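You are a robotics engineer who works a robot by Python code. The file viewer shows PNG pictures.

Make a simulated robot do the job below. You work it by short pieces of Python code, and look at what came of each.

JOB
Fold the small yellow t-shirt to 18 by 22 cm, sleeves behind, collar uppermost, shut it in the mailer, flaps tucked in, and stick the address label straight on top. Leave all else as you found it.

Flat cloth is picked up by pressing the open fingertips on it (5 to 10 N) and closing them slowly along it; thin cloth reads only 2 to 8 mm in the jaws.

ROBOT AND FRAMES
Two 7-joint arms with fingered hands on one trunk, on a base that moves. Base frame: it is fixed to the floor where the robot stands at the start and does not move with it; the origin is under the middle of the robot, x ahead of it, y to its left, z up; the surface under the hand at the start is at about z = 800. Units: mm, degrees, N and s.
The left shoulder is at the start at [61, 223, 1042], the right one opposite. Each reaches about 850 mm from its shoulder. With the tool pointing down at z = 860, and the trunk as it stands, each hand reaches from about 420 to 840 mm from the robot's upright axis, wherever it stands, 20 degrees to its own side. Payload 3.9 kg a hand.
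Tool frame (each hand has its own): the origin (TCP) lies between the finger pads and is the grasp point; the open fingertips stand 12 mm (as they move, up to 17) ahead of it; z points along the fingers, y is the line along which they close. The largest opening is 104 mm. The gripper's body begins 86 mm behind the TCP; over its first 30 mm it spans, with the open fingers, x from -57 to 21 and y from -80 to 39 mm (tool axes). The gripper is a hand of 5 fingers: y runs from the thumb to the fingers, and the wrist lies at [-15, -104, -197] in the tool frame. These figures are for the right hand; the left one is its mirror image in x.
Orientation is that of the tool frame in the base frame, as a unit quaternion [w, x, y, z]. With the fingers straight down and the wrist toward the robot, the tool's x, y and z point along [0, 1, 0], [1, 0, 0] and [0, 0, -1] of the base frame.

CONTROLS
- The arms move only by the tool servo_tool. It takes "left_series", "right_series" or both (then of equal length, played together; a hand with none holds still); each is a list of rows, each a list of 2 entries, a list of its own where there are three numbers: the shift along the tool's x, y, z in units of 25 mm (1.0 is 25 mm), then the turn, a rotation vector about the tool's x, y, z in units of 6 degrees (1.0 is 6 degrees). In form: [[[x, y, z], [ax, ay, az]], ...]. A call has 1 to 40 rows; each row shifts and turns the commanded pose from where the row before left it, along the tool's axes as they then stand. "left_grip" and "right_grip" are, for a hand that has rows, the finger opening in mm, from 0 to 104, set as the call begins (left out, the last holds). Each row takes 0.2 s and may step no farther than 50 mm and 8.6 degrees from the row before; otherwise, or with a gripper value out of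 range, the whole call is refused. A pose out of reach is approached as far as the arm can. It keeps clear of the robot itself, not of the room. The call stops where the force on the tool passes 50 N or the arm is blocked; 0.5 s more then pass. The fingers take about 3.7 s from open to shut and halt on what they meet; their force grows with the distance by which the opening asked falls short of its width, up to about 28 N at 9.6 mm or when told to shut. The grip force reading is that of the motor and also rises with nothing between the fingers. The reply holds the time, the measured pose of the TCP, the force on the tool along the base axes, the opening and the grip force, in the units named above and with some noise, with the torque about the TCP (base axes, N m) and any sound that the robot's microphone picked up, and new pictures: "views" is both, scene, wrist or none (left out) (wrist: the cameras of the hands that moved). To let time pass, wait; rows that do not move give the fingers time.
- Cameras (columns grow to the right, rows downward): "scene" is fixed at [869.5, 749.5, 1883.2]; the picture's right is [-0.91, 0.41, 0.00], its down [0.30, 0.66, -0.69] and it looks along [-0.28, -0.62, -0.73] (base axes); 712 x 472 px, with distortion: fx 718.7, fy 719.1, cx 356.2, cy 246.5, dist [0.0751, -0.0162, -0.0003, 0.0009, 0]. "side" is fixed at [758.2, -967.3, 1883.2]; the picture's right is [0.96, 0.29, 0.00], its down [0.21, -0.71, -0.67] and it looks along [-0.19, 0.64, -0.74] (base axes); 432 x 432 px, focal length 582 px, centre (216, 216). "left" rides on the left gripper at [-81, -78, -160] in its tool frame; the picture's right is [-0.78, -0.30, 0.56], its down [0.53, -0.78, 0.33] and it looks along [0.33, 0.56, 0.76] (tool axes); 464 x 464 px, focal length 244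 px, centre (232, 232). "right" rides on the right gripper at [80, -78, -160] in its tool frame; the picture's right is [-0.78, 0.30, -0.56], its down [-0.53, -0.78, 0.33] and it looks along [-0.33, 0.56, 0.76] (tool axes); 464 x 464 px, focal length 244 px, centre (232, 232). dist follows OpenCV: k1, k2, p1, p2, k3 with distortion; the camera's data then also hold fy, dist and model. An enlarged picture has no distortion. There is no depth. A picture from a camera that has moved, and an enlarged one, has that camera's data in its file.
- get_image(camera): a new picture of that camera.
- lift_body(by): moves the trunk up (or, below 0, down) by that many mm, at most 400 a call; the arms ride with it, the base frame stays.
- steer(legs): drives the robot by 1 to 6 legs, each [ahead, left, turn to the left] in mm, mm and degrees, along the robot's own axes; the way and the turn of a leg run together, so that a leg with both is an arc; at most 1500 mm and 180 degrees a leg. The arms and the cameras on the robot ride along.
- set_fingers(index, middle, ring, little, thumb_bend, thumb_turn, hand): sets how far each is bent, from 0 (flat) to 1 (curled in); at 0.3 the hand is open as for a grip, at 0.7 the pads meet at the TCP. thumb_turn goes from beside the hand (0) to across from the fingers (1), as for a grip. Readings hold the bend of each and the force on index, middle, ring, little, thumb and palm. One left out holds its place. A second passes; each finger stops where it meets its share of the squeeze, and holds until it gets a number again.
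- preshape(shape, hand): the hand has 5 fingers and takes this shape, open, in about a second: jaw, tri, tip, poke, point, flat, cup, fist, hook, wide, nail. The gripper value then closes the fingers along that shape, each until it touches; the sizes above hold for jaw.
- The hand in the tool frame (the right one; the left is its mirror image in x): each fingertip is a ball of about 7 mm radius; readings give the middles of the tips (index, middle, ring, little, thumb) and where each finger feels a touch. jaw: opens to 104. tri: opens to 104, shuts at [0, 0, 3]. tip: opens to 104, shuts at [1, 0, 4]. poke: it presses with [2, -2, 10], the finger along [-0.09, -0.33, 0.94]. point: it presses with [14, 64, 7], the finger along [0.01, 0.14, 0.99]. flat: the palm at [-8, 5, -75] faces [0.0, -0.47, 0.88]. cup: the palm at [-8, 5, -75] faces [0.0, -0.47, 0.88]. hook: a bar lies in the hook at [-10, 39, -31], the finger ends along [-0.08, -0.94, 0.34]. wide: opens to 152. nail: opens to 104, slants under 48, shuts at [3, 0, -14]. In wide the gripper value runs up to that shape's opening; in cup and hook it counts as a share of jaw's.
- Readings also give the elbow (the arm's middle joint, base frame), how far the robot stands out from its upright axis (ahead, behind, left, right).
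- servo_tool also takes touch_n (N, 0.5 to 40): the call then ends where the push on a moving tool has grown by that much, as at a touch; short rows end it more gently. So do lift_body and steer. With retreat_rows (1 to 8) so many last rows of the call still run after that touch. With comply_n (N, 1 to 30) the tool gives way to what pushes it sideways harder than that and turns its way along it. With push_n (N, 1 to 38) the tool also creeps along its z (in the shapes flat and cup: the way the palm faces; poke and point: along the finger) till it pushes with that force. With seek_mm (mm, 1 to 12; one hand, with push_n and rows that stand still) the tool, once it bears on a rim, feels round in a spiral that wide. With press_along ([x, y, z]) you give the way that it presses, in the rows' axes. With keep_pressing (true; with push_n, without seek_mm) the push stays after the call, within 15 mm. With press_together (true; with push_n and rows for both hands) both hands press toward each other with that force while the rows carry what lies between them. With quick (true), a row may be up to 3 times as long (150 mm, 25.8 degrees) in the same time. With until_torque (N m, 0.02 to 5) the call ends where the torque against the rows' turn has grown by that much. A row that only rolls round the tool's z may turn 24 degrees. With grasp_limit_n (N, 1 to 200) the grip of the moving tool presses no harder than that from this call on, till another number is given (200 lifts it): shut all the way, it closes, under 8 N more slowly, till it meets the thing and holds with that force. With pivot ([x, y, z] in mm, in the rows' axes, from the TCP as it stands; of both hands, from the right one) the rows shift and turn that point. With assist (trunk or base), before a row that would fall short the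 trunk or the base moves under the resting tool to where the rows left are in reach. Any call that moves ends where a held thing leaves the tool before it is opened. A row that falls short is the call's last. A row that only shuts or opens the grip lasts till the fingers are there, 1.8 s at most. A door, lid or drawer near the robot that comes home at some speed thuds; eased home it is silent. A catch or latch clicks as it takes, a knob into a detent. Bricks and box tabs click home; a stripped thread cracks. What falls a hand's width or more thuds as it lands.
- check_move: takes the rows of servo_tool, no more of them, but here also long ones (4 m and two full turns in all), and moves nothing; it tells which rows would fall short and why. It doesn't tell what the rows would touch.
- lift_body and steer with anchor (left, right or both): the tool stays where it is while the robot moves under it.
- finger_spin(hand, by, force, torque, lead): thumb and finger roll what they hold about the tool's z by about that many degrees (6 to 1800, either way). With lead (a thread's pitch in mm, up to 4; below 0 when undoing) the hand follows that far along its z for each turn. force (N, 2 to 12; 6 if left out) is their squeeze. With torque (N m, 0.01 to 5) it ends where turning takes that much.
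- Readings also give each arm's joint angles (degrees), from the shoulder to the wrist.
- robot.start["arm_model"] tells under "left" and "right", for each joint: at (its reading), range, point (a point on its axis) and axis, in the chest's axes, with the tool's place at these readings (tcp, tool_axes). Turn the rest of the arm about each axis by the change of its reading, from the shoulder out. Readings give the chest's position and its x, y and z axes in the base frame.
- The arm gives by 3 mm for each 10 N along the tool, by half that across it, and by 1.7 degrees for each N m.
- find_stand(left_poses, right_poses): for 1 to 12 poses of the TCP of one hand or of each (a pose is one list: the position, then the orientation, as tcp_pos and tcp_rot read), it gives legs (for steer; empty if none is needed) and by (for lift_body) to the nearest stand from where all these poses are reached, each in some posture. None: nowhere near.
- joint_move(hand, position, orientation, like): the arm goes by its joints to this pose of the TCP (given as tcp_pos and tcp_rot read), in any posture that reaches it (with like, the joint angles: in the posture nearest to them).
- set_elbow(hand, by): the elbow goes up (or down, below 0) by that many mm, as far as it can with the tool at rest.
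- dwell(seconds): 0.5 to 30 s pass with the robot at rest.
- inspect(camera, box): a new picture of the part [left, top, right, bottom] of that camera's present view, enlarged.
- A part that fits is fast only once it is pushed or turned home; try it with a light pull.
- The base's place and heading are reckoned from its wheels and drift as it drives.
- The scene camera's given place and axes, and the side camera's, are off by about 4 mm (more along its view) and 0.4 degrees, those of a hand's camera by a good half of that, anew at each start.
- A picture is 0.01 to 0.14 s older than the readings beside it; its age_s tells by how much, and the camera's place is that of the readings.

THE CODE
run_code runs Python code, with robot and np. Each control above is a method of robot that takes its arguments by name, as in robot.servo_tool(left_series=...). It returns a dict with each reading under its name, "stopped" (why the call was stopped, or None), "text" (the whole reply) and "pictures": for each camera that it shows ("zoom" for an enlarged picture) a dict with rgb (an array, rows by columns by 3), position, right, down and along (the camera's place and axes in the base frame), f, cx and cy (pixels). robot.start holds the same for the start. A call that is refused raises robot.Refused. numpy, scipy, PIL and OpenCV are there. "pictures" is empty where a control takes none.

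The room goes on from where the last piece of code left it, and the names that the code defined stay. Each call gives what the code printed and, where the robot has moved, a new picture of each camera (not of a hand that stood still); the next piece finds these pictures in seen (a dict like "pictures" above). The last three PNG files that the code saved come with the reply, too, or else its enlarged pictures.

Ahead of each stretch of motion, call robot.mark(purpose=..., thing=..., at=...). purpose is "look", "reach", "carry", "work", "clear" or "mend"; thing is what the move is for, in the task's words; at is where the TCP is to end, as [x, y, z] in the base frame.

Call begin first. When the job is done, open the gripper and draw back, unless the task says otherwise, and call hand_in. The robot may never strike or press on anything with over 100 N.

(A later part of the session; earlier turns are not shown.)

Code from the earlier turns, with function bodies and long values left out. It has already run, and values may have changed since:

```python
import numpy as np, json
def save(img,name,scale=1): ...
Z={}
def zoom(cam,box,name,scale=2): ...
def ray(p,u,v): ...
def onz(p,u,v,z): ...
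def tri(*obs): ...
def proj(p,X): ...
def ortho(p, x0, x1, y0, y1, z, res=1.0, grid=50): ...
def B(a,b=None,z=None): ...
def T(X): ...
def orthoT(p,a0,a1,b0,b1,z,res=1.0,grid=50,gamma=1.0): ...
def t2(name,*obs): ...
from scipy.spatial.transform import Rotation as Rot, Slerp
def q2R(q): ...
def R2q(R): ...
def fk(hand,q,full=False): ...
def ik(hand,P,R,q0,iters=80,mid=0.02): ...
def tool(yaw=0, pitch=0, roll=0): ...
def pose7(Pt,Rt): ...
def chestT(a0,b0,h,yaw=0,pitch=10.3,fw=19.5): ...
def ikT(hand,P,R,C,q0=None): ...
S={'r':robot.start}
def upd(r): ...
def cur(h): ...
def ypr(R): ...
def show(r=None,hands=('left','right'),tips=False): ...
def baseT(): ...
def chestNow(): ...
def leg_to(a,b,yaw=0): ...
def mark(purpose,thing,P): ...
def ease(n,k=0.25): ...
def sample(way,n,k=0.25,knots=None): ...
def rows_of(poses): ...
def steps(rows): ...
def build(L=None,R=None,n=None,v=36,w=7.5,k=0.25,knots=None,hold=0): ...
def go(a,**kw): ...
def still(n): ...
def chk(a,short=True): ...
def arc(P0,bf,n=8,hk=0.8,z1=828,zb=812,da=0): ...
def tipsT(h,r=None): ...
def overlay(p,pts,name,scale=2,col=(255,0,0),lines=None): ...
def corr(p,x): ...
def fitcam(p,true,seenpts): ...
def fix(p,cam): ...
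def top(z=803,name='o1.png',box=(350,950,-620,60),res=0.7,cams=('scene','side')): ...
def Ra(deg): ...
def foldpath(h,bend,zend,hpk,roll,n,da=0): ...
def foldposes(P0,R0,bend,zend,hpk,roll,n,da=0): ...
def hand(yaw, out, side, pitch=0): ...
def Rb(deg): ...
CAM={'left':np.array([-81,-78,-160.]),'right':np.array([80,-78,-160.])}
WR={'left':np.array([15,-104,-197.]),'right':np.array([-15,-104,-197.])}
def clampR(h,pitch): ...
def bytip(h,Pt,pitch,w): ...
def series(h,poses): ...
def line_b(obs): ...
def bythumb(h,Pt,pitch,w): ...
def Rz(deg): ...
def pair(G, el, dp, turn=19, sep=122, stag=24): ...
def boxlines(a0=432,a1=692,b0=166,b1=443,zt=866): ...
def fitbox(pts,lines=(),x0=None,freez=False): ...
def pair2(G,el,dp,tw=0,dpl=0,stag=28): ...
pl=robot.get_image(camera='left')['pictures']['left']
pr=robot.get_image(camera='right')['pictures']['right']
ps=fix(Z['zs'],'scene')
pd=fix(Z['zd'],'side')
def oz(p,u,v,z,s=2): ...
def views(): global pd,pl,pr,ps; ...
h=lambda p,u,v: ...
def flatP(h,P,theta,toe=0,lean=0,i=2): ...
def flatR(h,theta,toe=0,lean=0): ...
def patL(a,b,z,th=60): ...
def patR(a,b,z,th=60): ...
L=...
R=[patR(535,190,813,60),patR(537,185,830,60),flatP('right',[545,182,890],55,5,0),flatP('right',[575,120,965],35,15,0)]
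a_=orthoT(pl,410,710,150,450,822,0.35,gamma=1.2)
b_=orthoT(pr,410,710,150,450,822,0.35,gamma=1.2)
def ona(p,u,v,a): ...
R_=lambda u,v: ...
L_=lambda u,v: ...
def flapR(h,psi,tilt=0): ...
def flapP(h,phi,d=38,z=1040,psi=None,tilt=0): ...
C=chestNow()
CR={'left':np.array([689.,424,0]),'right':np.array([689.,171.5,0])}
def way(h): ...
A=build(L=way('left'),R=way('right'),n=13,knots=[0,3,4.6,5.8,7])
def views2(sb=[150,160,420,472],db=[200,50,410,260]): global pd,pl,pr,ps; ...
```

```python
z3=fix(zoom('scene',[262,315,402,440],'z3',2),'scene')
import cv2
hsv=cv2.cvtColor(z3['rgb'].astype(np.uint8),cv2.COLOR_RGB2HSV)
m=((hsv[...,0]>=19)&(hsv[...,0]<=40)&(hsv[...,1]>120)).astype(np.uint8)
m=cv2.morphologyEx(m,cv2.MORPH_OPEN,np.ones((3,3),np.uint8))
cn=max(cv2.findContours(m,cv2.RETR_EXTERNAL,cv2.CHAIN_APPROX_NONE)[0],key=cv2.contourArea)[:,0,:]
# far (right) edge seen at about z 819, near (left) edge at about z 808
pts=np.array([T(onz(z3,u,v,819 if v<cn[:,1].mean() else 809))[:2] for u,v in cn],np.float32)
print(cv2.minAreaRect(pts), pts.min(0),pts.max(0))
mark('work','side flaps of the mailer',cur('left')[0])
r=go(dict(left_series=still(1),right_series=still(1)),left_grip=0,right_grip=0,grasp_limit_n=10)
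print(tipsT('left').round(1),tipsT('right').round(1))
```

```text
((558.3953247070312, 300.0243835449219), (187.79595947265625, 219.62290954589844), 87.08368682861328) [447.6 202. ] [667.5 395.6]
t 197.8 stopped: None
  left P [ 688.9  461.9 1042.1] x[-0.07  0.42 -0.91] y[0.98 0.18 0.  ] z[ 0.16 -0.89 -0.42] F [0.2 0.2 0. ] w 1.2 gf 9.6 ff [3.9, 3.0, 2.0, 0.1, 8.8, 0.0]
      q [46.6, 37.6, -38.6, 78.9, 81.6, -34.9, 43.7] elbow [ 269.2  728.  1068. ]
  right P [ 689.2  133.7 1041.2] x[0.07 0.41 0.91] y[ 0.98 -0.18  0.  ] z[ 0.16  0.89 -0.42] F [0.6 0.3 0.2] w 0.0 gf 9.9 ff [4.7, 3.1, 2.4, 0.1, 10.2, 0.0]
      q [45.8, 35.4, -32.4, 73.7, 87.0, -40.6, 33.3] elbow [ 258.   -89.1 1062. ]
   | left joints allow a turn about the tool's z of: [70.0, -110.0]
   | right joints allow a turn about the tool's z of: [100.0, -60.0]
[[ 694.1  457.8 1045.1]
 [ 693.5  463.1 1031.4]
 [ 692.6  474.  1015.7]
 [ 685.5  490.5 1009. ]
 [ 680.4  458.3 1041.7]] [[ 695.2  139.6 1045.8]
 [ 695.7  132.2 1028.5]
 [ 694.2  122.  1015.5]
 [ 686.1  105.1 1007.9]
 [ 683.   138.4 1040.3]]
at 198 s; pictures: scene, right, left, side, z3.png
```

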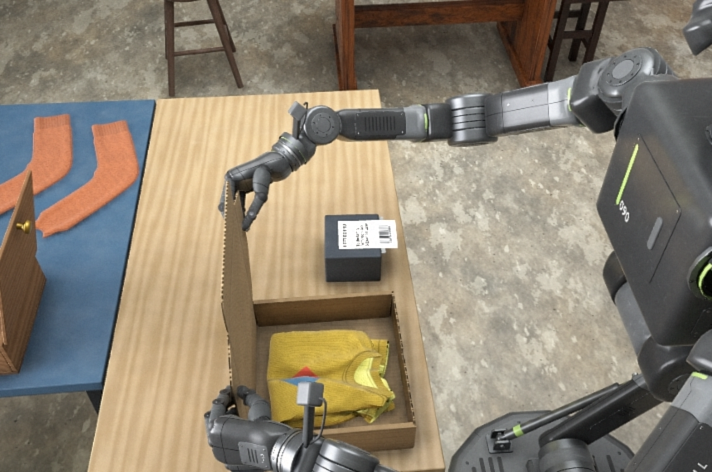

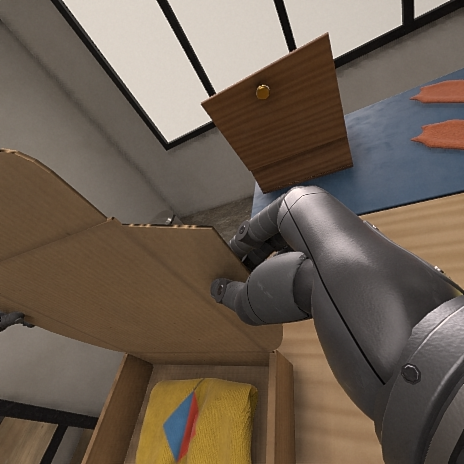

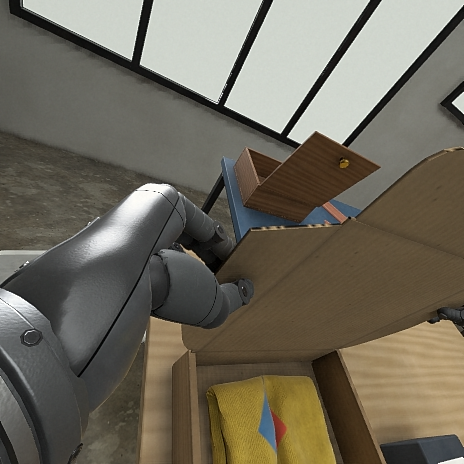

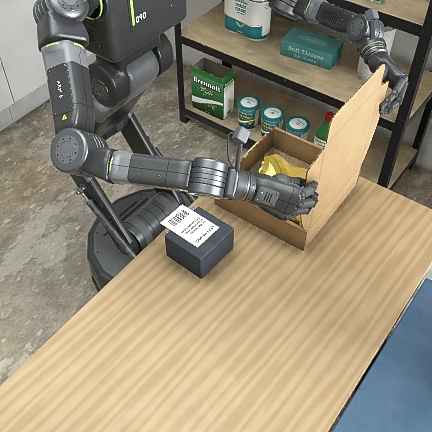

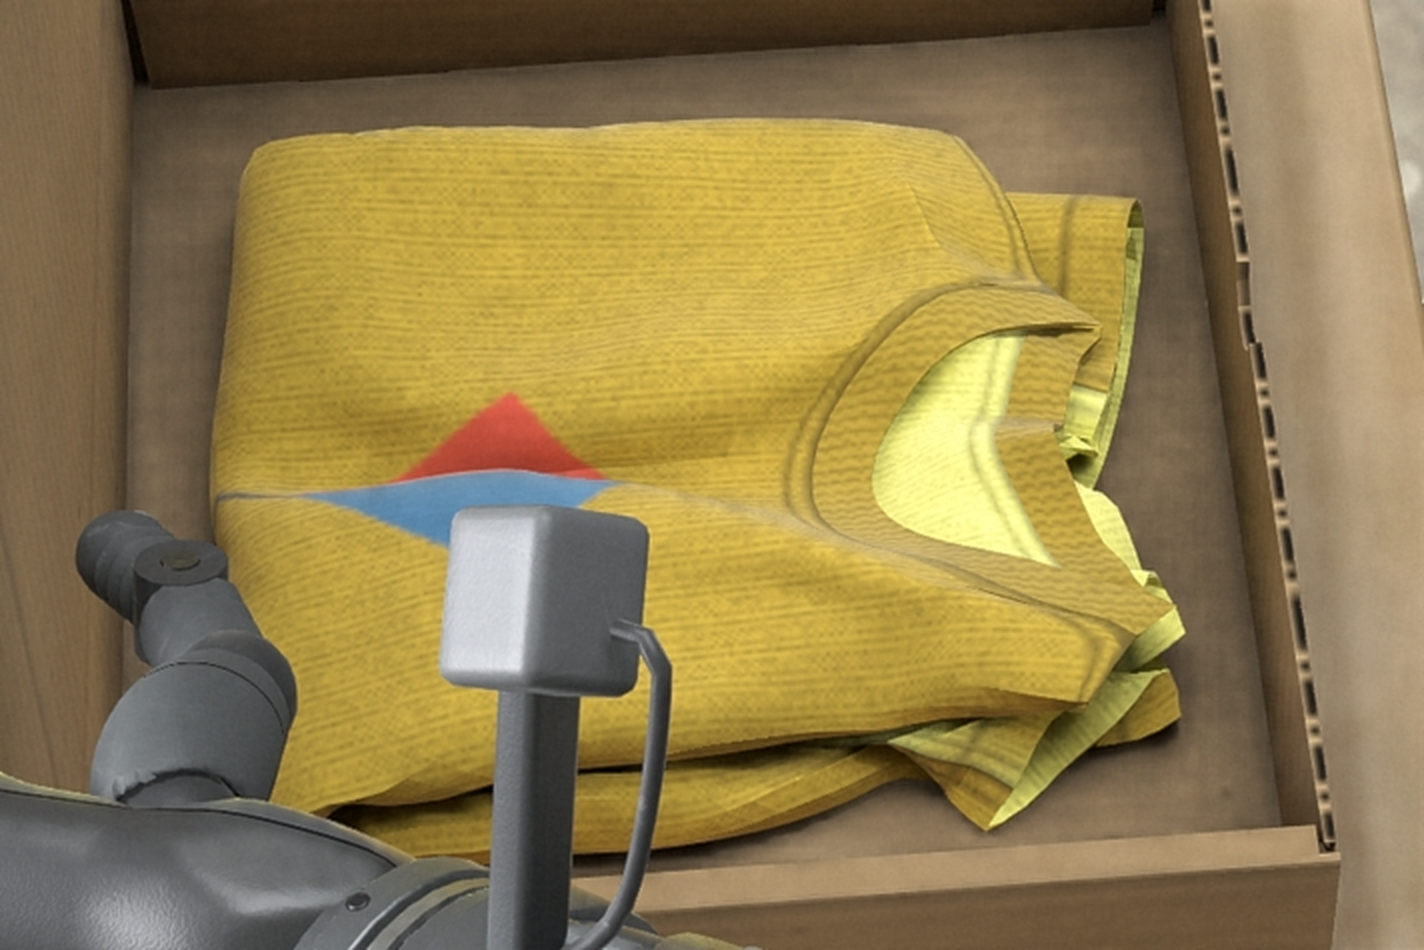

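```python
def fw(h,ph): return flapP(h,ph,38,1042,psi=10+ph*64/68,tilt=25)
phs=[68*s for s in np.clip(ease(11,0.25),0,1)]
print(np.round(phs,1))
A=dict(left_series=series('left',[fw('left',p) for p in phs[1:] ] if phs[0]==0 else [fw('left',p) for p in phs]),right_series=series('right',[fw('right',p) for p in phs[1:]] if phs[0]==0 else [fw('right',p) for p in phs]))
chk(A)
mark('work','side flaps of the mailer',fw('left',68)[0])
r=go(A,touch_n=12); views2(); print(tipsT('left').round(1),tipsT('right').round(1)); print(r['left_torque'],r['right_torque'])
```

```text
[ 0.   2.4  7.2 14.4 22.2 30.1 37.9 45.8 53.6 60.8 65.6 68. ]
{'left_series': (11, array([5.2, 7.4])), 'right_series': (11, array([5.2, 7.4]))} every row is in reach
t 200.8 stopped: None
  left P [ 652.5  442.6 1043.2] x[-0.4   0.12 -0.91] y[0.26 0.96 0.01] z[ 0.88 -0.24 -0.42] F [-1.4  7.   1.2] w 0.7 gf 9.8 ff [4.9, 5.0, 6.2, 3.6, 7.8, 0.0]
      q [33.5, 10.3, -38.3, 101.4, -32.8, -84.7, 130.4] elbow [254.5 584.3 978. ]
  right P [ 652.8  152.3 1042.8] x[0.4  0.12 0.91] y[ 0.27 -0.96  0.01] z[ 0.88  0.24 -0.42] F [ 0.2 -6.2 -0.9] w 0.0 gf 9.9 ff [5.7, 5.1, 4.8, 2.6, 7.8, 0.0]
      q [31.4, 12.0, -33.8, 102.8, -30.4, -79.9, 126.7] elbow [235.   35.5 973. ]
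   | left joints allow a turn about the tool's z of: [210.0, -80.0]
   | right joints allow a turn about the tool's z of: [100.0, -210.0]
[[ 659.4  445.6 1047.4]
 [ 652.9  448.6 1031. ]
 [ 644.   453.2 1017.3]
 [ 624.1  451.2 1009.4]
 [ 651.7  434.9 1042.1]] [[ 660.1  148.1 1047.3]
 [ 653.6  144.4 1030.9]
 [ 645.4  139.3 1017.3]
 [ 624.2  143.5 1009.1]
 [ 654.   158.1 1041.3]]
[0.1, -0.04, -0.14] [-0.05, 0.06, 0.03]
at 201 s; pictures: scene, right, left, side, zs.png, zd.png, hands.png
```

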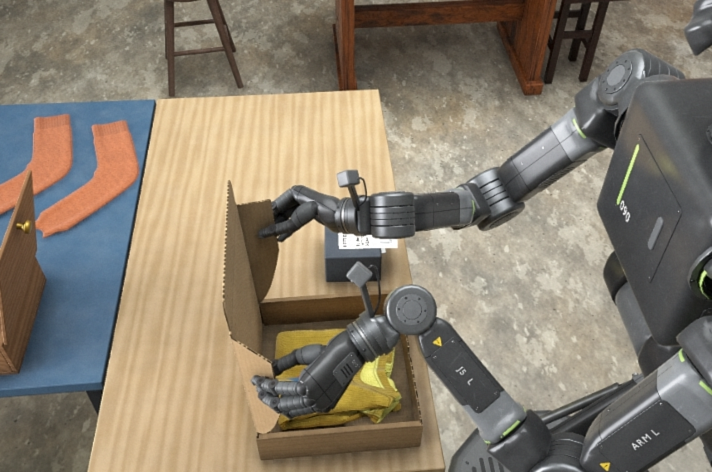

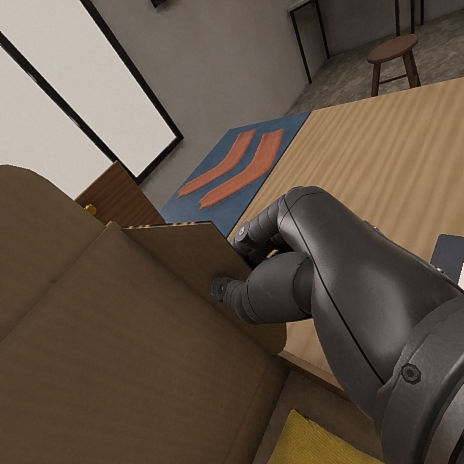

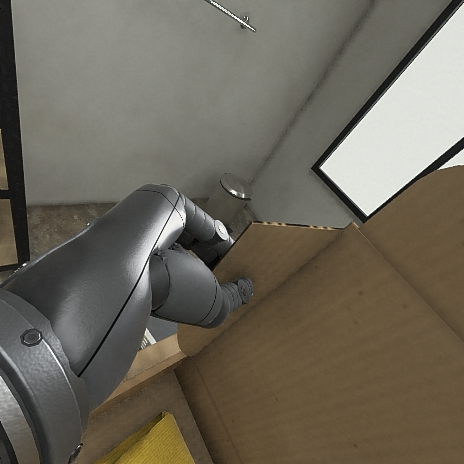

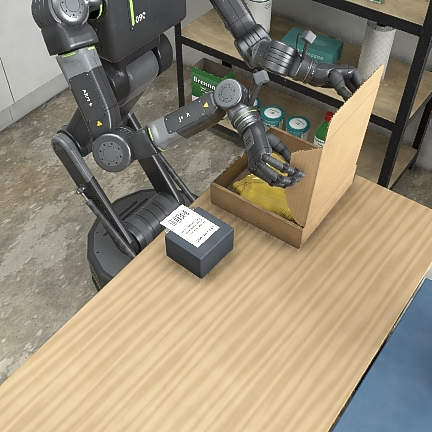

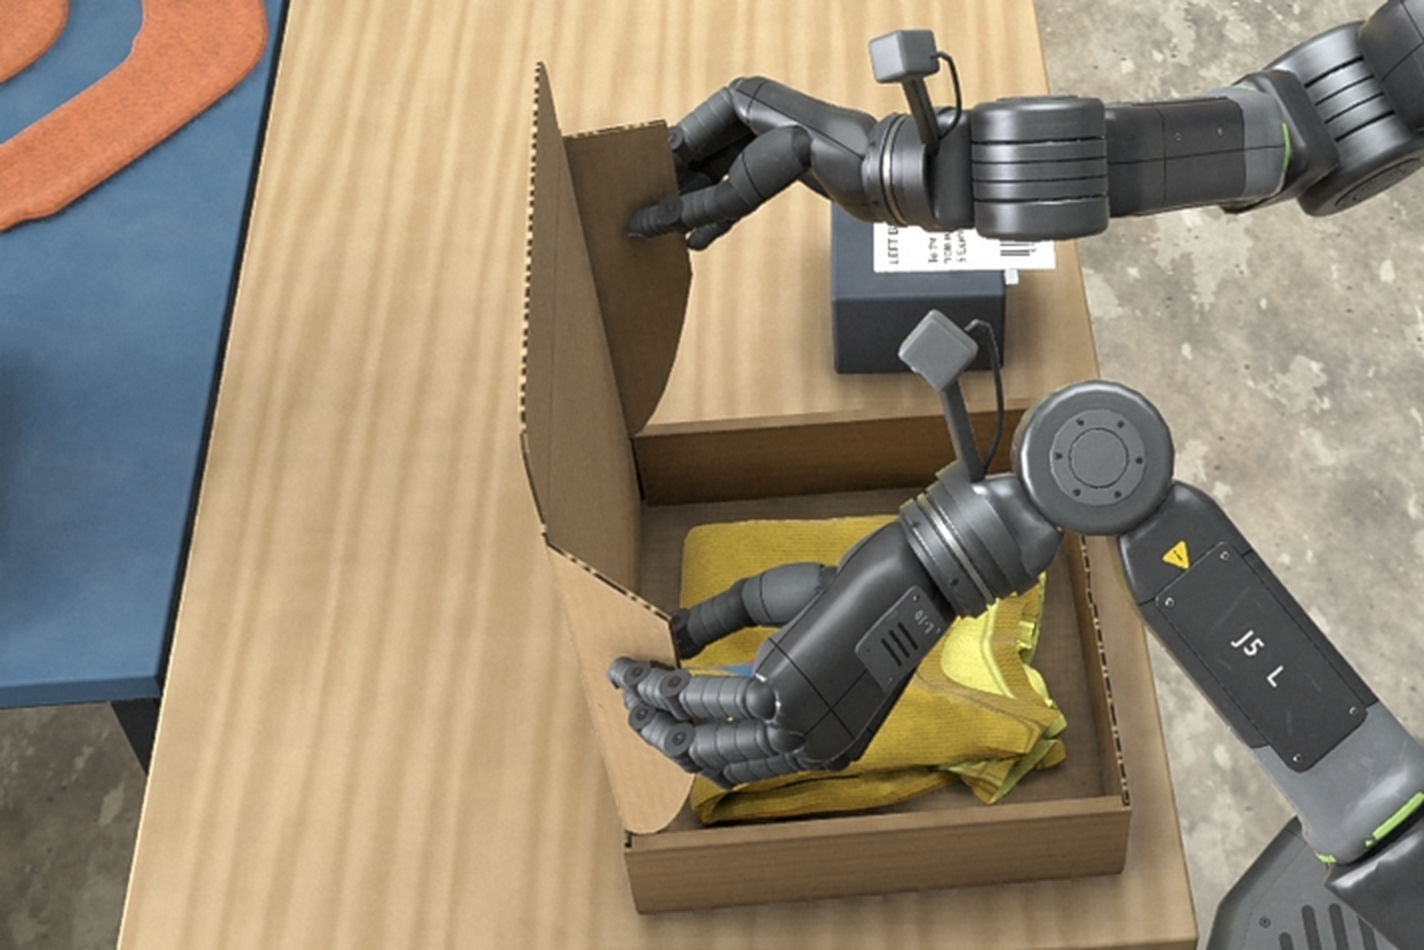

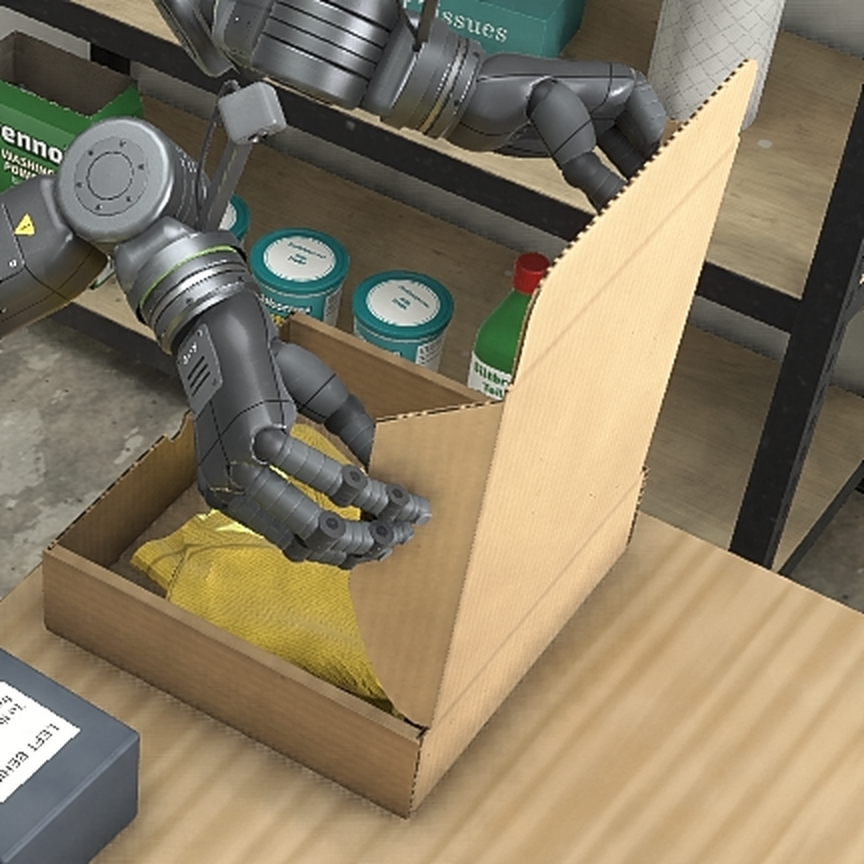

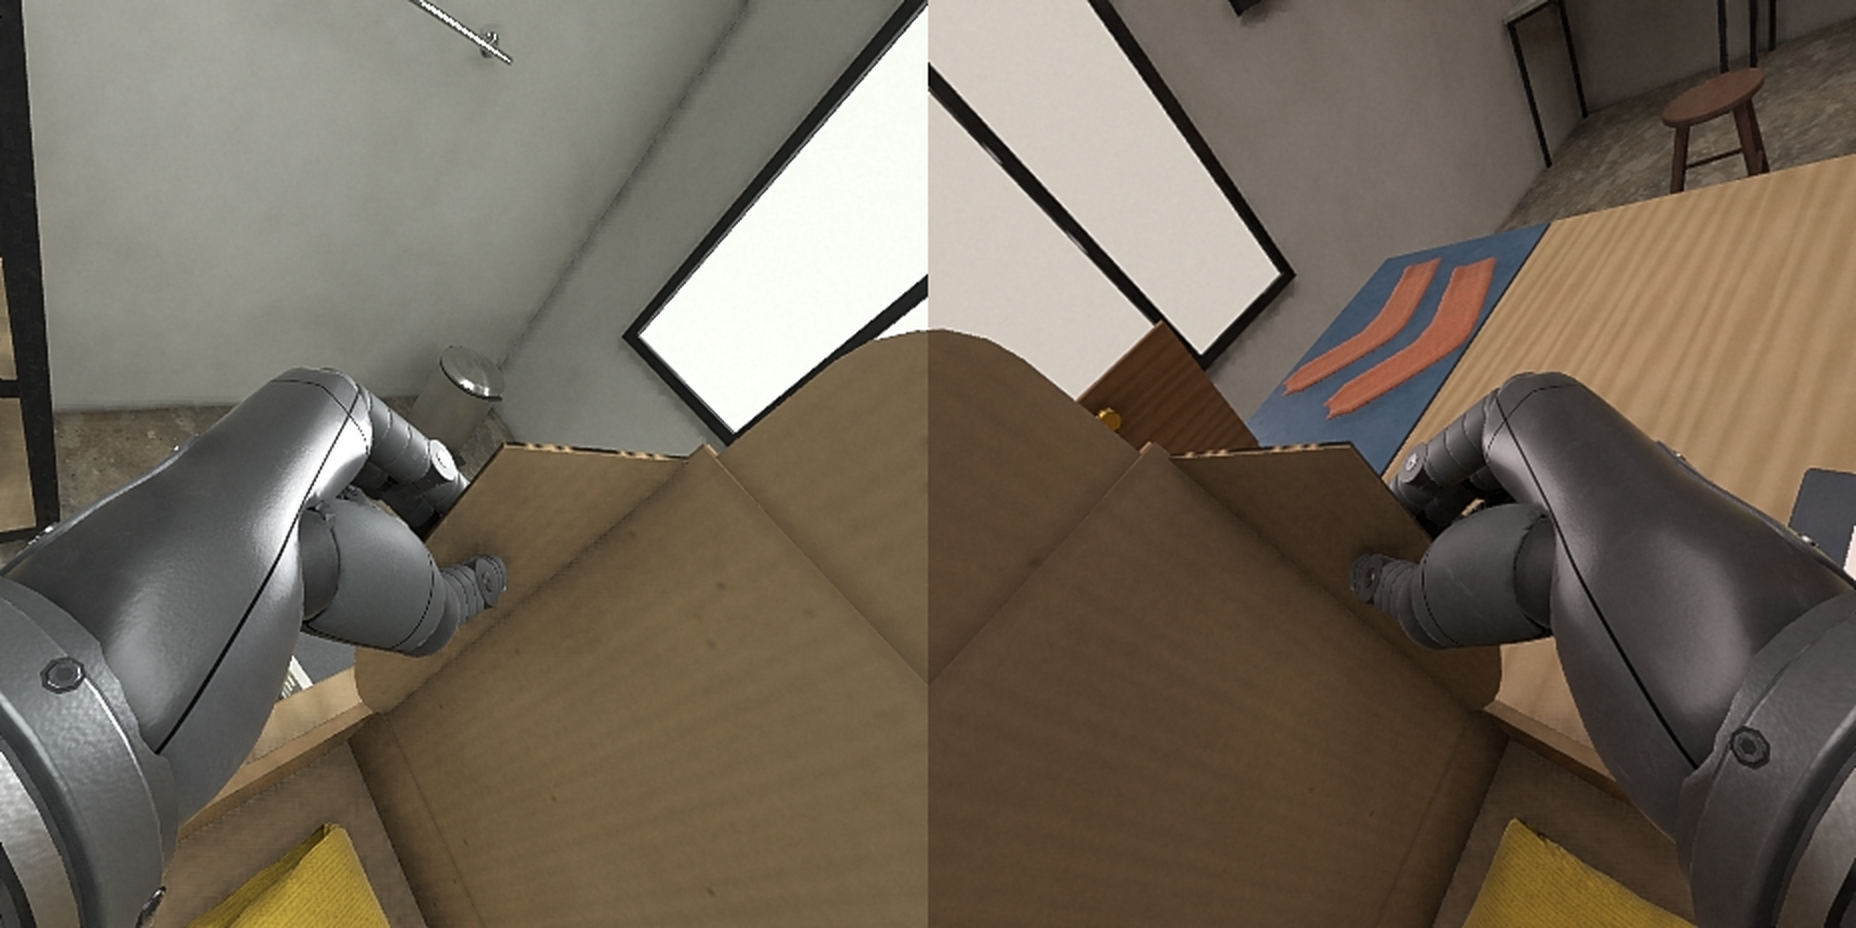

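```python
t2('BR rim',h(ps,633,433),h(pd,420,731))
t2('FL rim',h(ps,1130,800),h(pd,292,314))
t2('R flap top',h(ps,665,122),h(pd,374,420))
t2('R crease top',h(ps,565,137),h(pd,500,402))
t2('BL rim',h(ps,625,845),h(pd,646,470))
t2('R flap bend',h(ps,691,262),h(pd,350,595))
for nm,p,u,v,z in [('BL bottom',ps,640,912,800),('FL bottom',ps,1124,871,800),('FR rim',pd,45,545,866),('FR bottom',pd,47,626,800),('BR bottom',pd,410,818,800),('BR rim',pd,420,731,866),('BL rim',ps,625,845,866),('L flap top',ps,672,620,1096),('L crease top',ps,548,545,1117)]:
    print(nm,oz(p,u,v,z))
```

```text
BR rim T [676.  169.7 870.3] err [0.8, 0.8]
FL rim T [417.6 433.8 869. ] err [1.9, 1.9]
R flap top T [ 636.2  146.5 1097. ] err [0.2, 0.2]
R crease top T [ 686.4  174.7 1115.7] err [1.1, 1.1]
BL rim T [676.6 438.4 868.4] err [1.2, 1.2]
R flap bend T [635.1 139.4 980.7] err [3.2, 3.2]
BL bottom [674.5 439.9 800. ]
FL bottom [415.  436.3 800. ]
FR rim [417.2 165.8 866. ]
FR bottom [420.7 162.3 800. ]
BR bottom [681.4 165.8 800. ]
BR rim [675.3 173.2 866. ]
BL rim [675.7 436.7 866. ]
L flap top [ 631.8  459.9 1096. ]
L crease top [ 683.1  431.7 1117. ]
at 201 s; pictures: none, as the robot has not moved
```

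```python
mark('clear','side flaps of the mailer',cur('left')[0])
r=go(dict(left_series=still(1),right_series=still(1)),left_grip=56,right_grip=56); views2(); print(tipsT('left').round(1),tipsT('right').round(1)); print(r['left_torque'],r['right_torque'])
```

```text
t 202.9 stopped: None
  left P [ 653.3  438.4 1042. ] x[-0.41  0.12 -0.91] y[0.28 0.96 0.  ] z[ 0.87 -0.25 -0.42] F [-0.2  1.1  0.3] w 56.1 gf 0.0 ff [0.0, 0.1, 0.4, 0.0, 0.0, 0.0]
      q [33.6, 10.1, -38.4, 101.2, -32.4, -84.5, 130.2] elbow [254.9 583.3 978. ]
  right P [ 653.2  156.2 1042.5] x[0.4  0.12 0.91] y[ 0.28 -0.96  0.  ] z[ 0.87  0.25 -0.42] F [ 0.4 -1.1  0. ] w 58.0 gf 0.0 ff [0.4, 0.1, 0.5, 0.1, 0.0, 0.0]
      q [31.5, 11.7, -33.9, 102.7, -29.9, -79.8, 126.5] elbow [235.6  36.8 974. ]
   | left joints allow a turn about the tool's z of: [210.0, -80.0]
   | right joints allow a turn about the tool's z of: [100.0, -210.0]
[[ 669.3  470.2 1046.1]
 [ 661.5  472.1 1030.3]
 [ 651.9  476.3 1017. ]
 [ 635.1  483.3 1007.9]
 [ 646.   402.7 1040.8]] [[ 669.3  124.9 1046.4]
 [ 661.5  122.8 1030.8]
 [ 652.1  118.8 1016.7]
 [ 635.6  112.2 1009.2]
 [ 645.4  191.4 1040.4]]
[-0.01, 0.03, -0.12] [0.0, -0.01, 0.04]
at 203 s; pictures: scene, right, left, side, zs.png, zd.png, hands.png
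```

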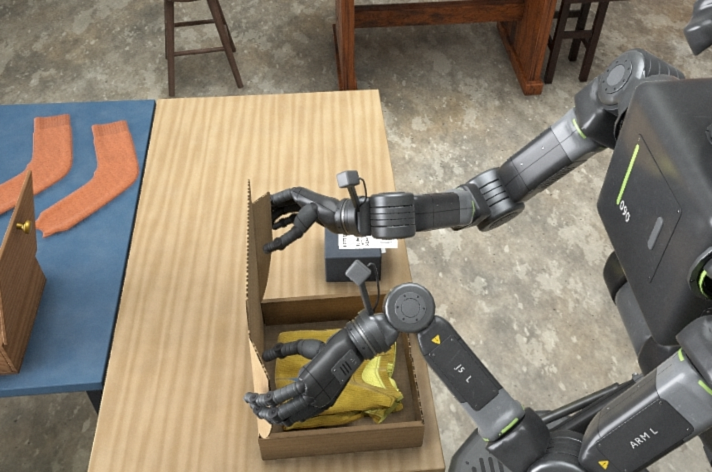

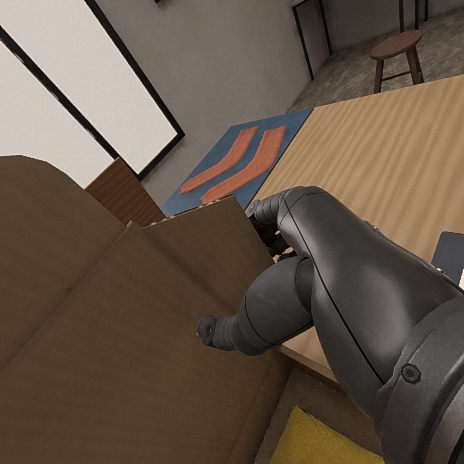

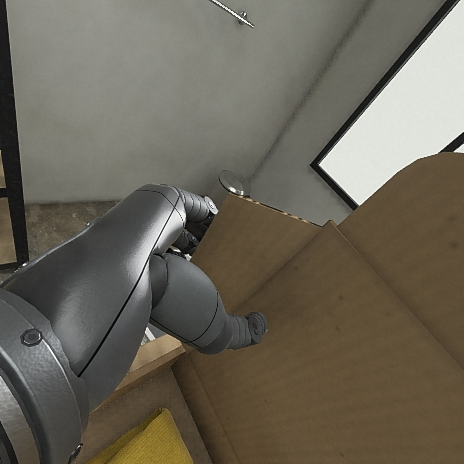

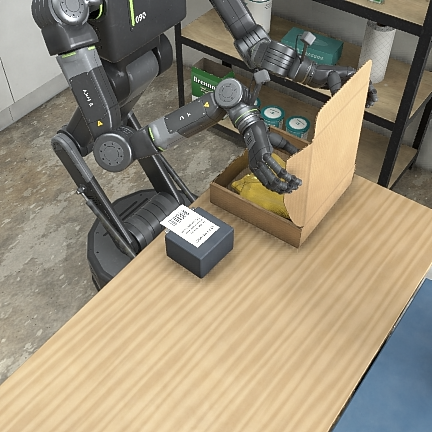

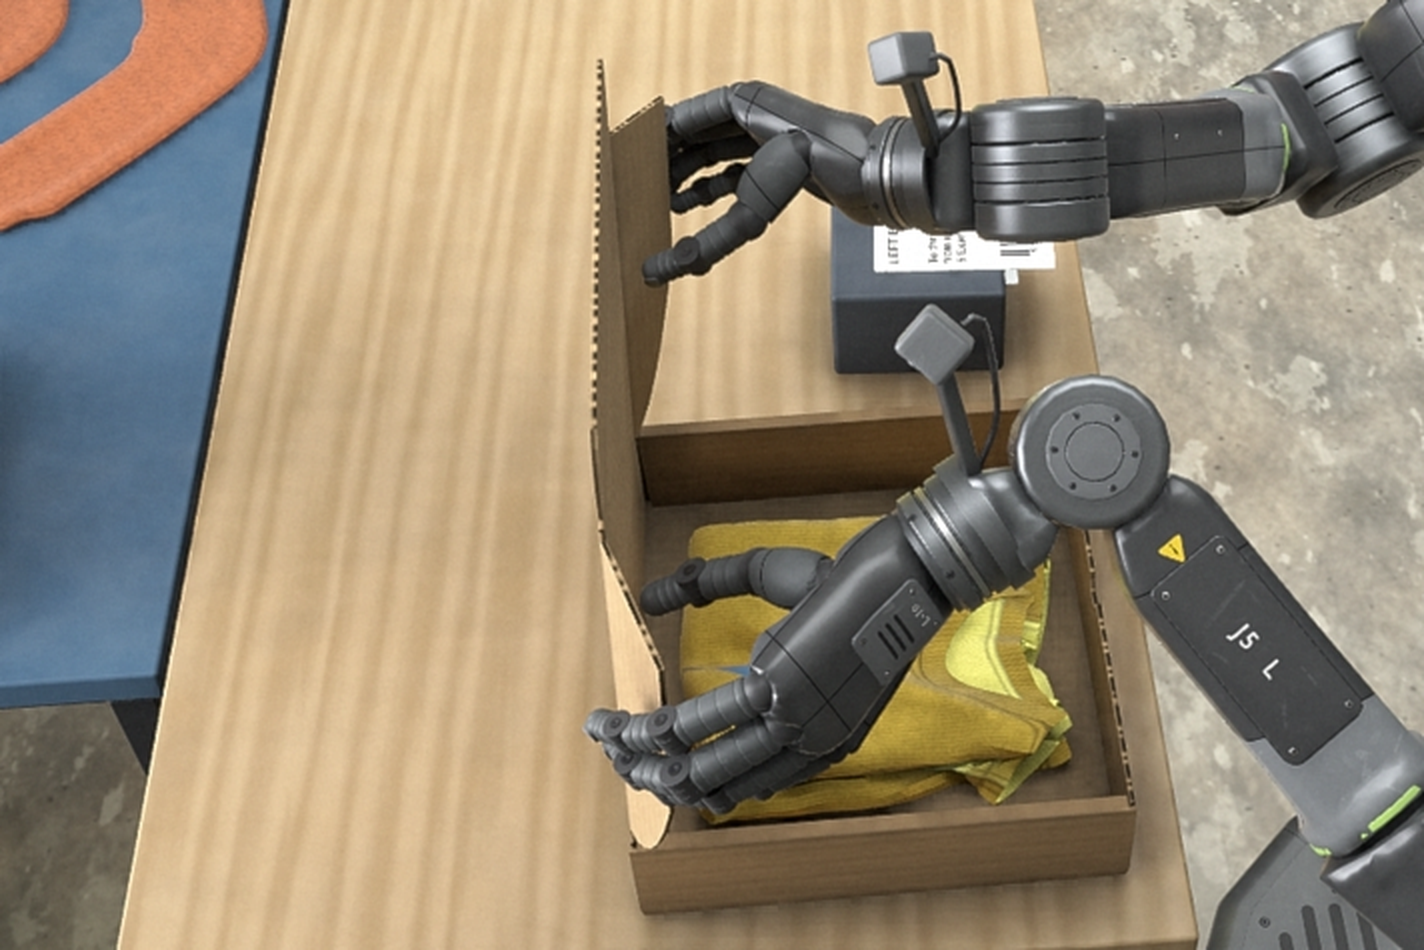

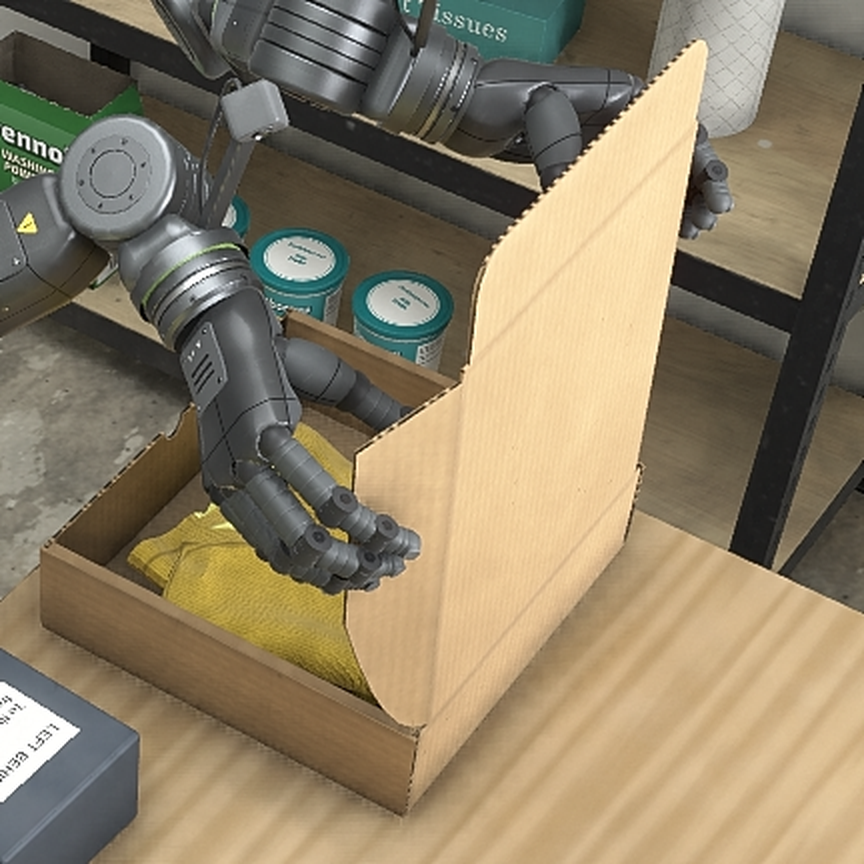

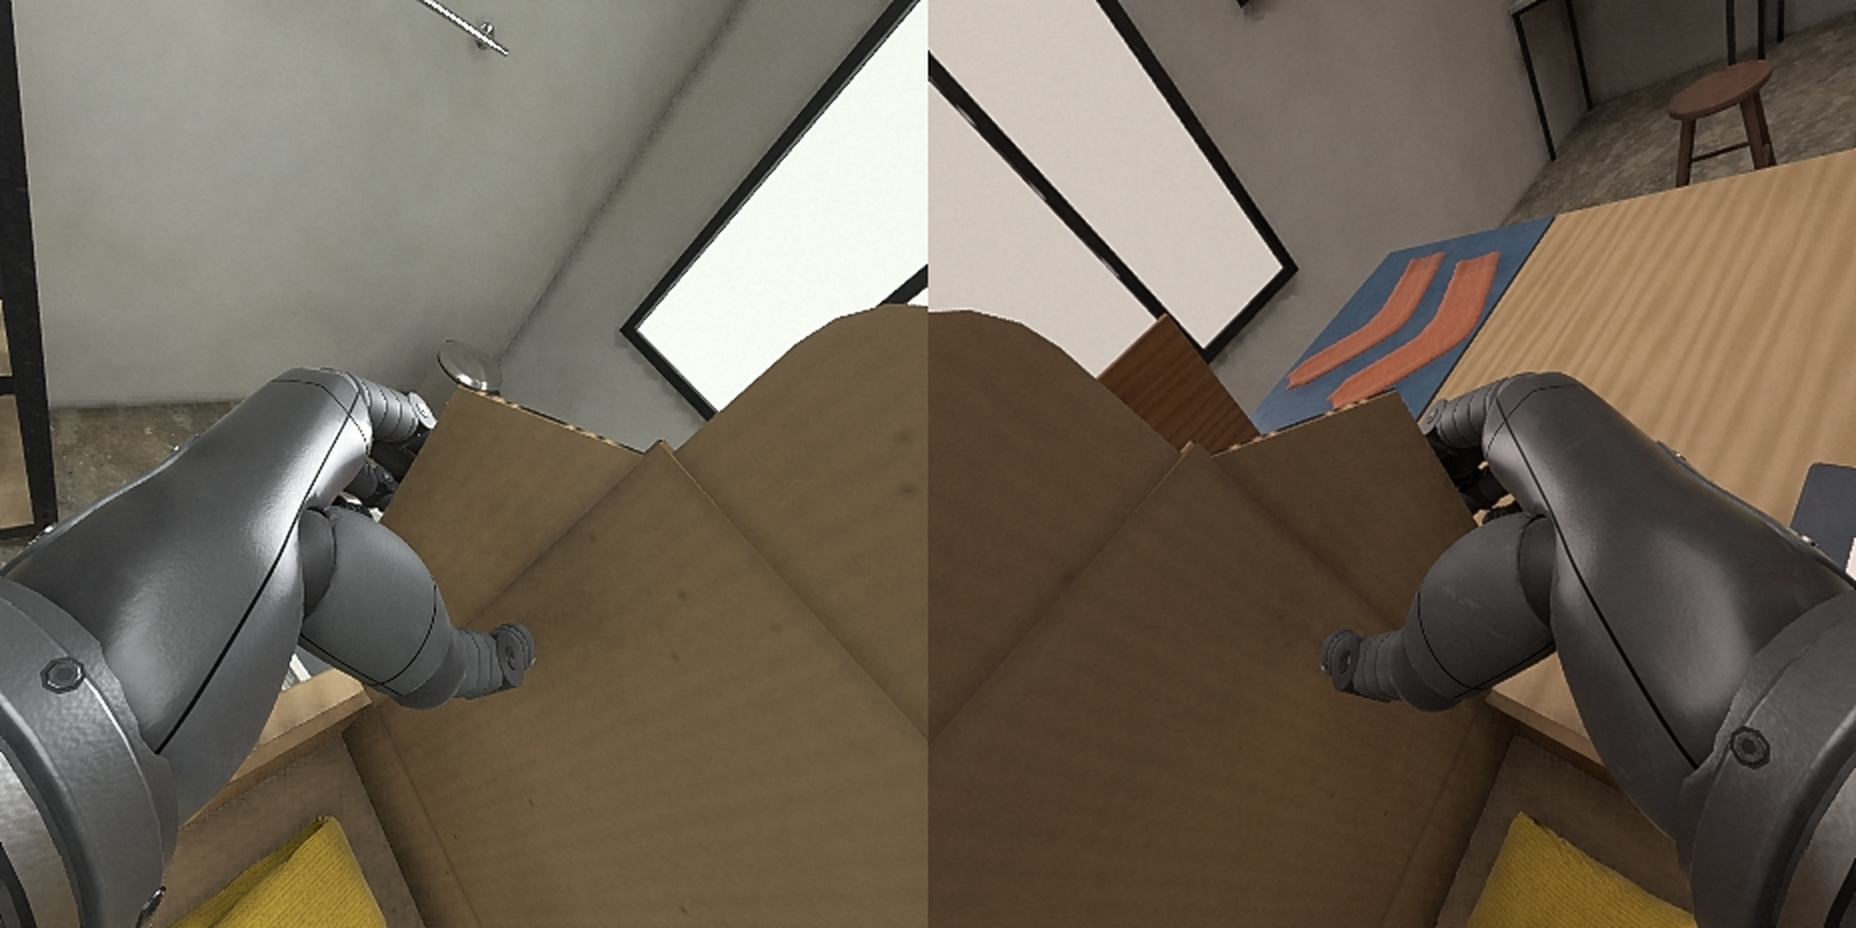

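```python
(Pl,Rl),(Pr,Rr)=cur('left'),cur('right')
L=[(Pl+[-8,25,0],flapR('left',66,25)),(np.array([632,505,1045]),flapR('left',42,28))]
Rt=tool(0,22)
from scipy.spatial.transform import Slerp
sl=Slerp([0,1],Rot.from_matrix([Rr,Rt]))
R=[(Pr+[-40,-14,22],sl(0.12).as_matrix()),(np.array([598,175,1150]),sl(0.5).as_matrix()),(np.array([628,240,1208]),sl(0.85).as_matrix()),(np.array([664,282,1208]),Rt)]
n=18
AR=build(R=R,n=n,knots=[0,1.3,3.6,5.6,7]); AL=build(L=L,n=10,knots=[0,1,2.5],hold=n-10)
A={**AL,**AR}; chk(A)
wl=sample([cur('left')]+L,10,0.25,[0,1,2.5]); wr=sample([cur('right')]+R,n,0.25,[0,1.3,3.6,5.6,7])
for i,(P_,R__) in enumerate(wr):
    Pl_,Rl_=wl[min(i,10)]
    print(i,(P_+R__@np.array([-11,33,4])).round(),(P_+R__@np.array([0,-33,2])).round(),'cam',(P_+R__@CAM['right']).round(),'Lcam',(Pl_+Rl_@CAM['left']).round(),'Lwr',(Pl_+Rl_@WR['left']).round())
C=chestNow(); q=S['r']['right_joint angles']
for ph,p in ((0,22),(30,45),(60,70),(90,90),(115,100),(135,105)):
    P_=np.array([671-37*np.sin(np.radians(ph)),282,1122+37*np.cos(np.radians(ph))]); q,ep,er,mg,pts=ikT('right',P_,tool(0,p),C,q); print(ph,p,np.round(q),round(ep),round(mg),pts[3].round(),pts[5].round())
```

```text
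{'left_series': (18, array([9.2, 5.1])), 'right_series': (18, array([25.8,  7.5]))} every row is in reach
0 [ 661.  124. 1031.] [ 646.  188. 1042.] cam [ 524.  201. 1182.] Lcam [ 525.  394. 1183.] Lwr [ 447.  389. 1112.]
1 [ 657.  122. 1033.] [ 641.  186. 1042.] cam [ 520.  199. 1183.] Lcam [ 524.  398. 1183.] Lwr [ 445.  395. 1112.]
2 [ 649.  118. 1036.] [ 632.  182. 1044.] cam [ 511.  196. 1186.] Lcam [ 521.  407. 1183.] Lwr [ 442.  406. 1112.]
3 [ 639.  114. 1042.] [ 620.  178. 1048.] cam [ 501.  193. 1191.] Lcam [ 517.  420. 1183.] Lwr [ 439.  422. 1112.]
4 [ 628.  111. 1051.] [ 607.  174. 1055.] cam [ 490.  191. 1198.] Lcam [ 513.  434. 1183.] Lwr [ 435.  440. 1112.]
5 [ 623.  111. 1064.] [ 598.  173. 1064.] cam [ 484.  194. 1210.] Lcam [ 510.  452. 1184.] Lwr [ 432.  465. 1113.]
6 [ 620.  115. 1083.] [ 591.  175. 1079.] cam [ 480.  201. 1226.] Lcam [ 507.  472. 1186.] Lwr [ 430.  491. 1116.]
7 [ 619.  123. 1105.] [ 585.  180. 1097.] cam [ 476.  212. 1245.] Lcam [ 506.  491. 1187.] Lwr [ 430.  518. 1118.]
8 [ 618.  134. 1128.] [ 580.  187. 1116.] cam [ 474.  225. 1264.] Lcam [ 505.  510. 1189.] Lwr [ 431.  544. 1121.]
9 [ 619.  145. 1149.] [ 577.  194. 1133.] cam [ 473.  238. 1281.] Lcam [ 505.  523. 1191.] Lwr [ 433.  561. 1123.]
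10 [ 623.  159. 1169.] [ 576.  203. 1150.] cam [ 474.  253. 1297.] Lcam [ 505.  530. 1192.] Lwr [ 434.  570. 1124.]
11 [ 632.  177. 1189.] [ 581.  216. 1168.] cam [ 480.  272. 1314.] Lcam [ 505.  530. 1192.] Lwr [ 434.  570. 1124.]
12 [ 643.  198. 1206.] [ 589.  230. 1183.] cam [ 488.  293. 1327.] Lcam [ 505.  530. 1192.] Lwr [ 434.  570. 1124.]
13 [ 655.  219. 1216.] [ 597.  244. 1192.] cam [ 497.  312. 1333.] Lcam [ 505.  530. 1192.] Lwr [ 434.  570. 1124.]
14 [ 666.  236. 1216.] [ 607.  256. 1193.] cam [ 506.  329. 1331.] Lcam [ 505.  530. 1192.] Lwr [ 434.  570. 1124.]
15 [ 677.  249. 1217.] [ 616.  266. 1193.] cam [ 515.  342. 1330.] Lcam [ 505.  530. 1192.] Lwr [ 434.  570. 1124.]
16 [ 686.  260. 1217.] [ 625.  274. 1193.] cam [ 523.  352. 1328.] Lcam [ 505.  530. 1192.] Lwr [ 434.  570. 1124.]
17 [ 692.  267. 1217.] [ 631.  279. 1194.] cam [ 528.  358. 1328.] Lcam [ 505.  530. 1192.] Lwr [ 434.  570. 1124.]
18 [ 696.  271. 1217.] [ 634.  282. 1194.] cam [ 532.  362. 1327.] Lcam [ 505.  530. 1192.] Lwr [ 434.  570. 1124.]
0 22 [ 79.  16. -62.  88.  25. -84.  58.] 0 31 [ 370.   20. 1186.] [ 500.  267. 1303.]
30 45 [ 67.  20. -65. 104.  -6. -78.  68.] 0 37 [ 345.   -4. 1124.] [ 439.  267. 1220.]
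60 70 [ 48.  19. -63. 104. -49. -65.  79.] 0 40 [ 292.    1. 1035.] [ 418.  267. 1110.]
90 90 [ 41.  17. -64.  90. -87. -62. 106.] 0 40 [ 268.   16. 1005.] [ 437.  267. 1018.]
115 100 [ 44.  15. -70.  77. -98. -72. 120.] 0 38 [ 280.   28. 1012.] [461. 267. 969.]
135 105 [  46.   12.  -74.   67. -102.  -78.  128.] 0 35 [ 291.   43. 1019.] [481. 267. 944.]
at 203 s; pictures: scene, side
```

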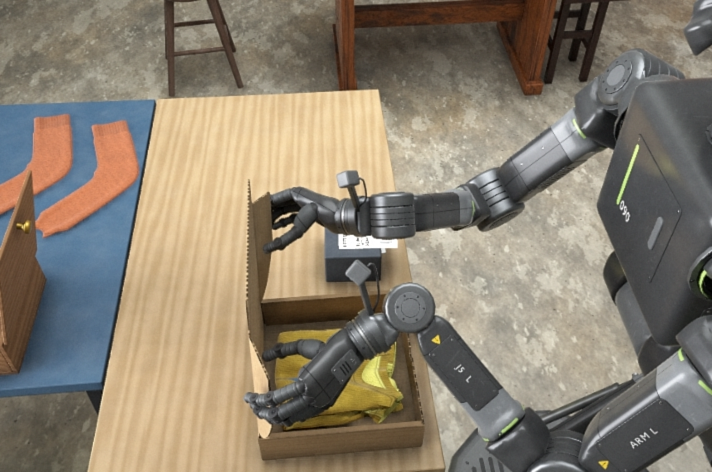

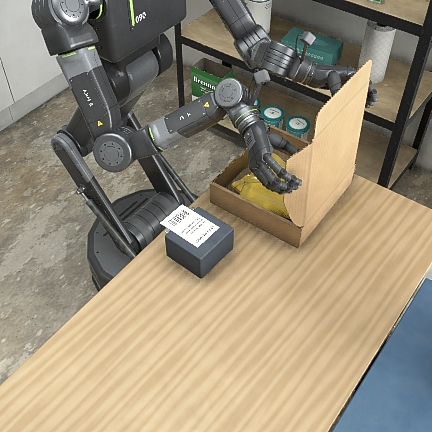

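```python
R=[(Pr+[-48,-16,22],sl(0.12).as_matrix()),(np.array([590,175,1150]),sl(0.5).as_matrix()),(np.array([624,240,1210]),sl(0.85).as_matrix()),(np.array([662,284,1208]),Rt)]
AR=build(R=R,n=n,knots=[0,1.3,3.6,5.6,7]); A={**AL,**AR}
mark('reach','front flap of the mailer',[668,284,1160])
r=go(A,right_grip=44); views2([150,130,440,472],[200,30,420,260]); print(tipsT('left').round(1),tipsT('right').round(1))
```

```text
t 207.8 stopped: None
  left P [ 631.6  505.5 1044.3] x[-0.31  0.34 -0.89] y[ 0.75  0.67 -0.  ] z[ 0.59 -0.66 -0.46] F [-0.3  0.5  0. ] w 56.1 gf 0.1 ff [0.0, 0.1, 0.1, 0.0, 0.0, 0.0]
      q [29.9, 41.8, -31.9, 111.6, 13.2, -53.2, 113.2] elbow [ 205.1  749.3 1032. ]
  right P [ 662.7  284.9 1207.3] x[ 0.  1. -0.] y[0.93 0.   0.37] z[ 0.37 -0.   -0.93] F [-0.  -0.2  0.2] w 44.2 gf 0.1 ff [0.0, 0.0, 0.0, 0.0, 0.1, 0.0]
      q [75.6, 8.5, -47.4, 87.9, 18.3, -92.4, 45.9] elbow [ 373.3   56.1 1172. ]
   | left joints allow a turn about the tool's z of: [350.0, -120.0]
   | right joints allow a turn about the tool's z of: [70.0, -120.0]
[[ 662.2  523.8 1047.8]
 [ 656.1  530.1 1032.4]
 [ 649.7  539.1 1019.6]
 [ 638.9  554.2 1011.3]
 [ 606.4  479.2 1043.2]] [[ 691.2  291.1 1214.1]
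 [ 691.5  273.9 1214.7]
 [ 690.7  256.  1218.6]
 [ 687.8  241.7 1230.3]
 [ 636.1  284.3 1193.9]]
at 208 s; pictures: scene, right, left, side, zs.png, zd.png, hands.png
```

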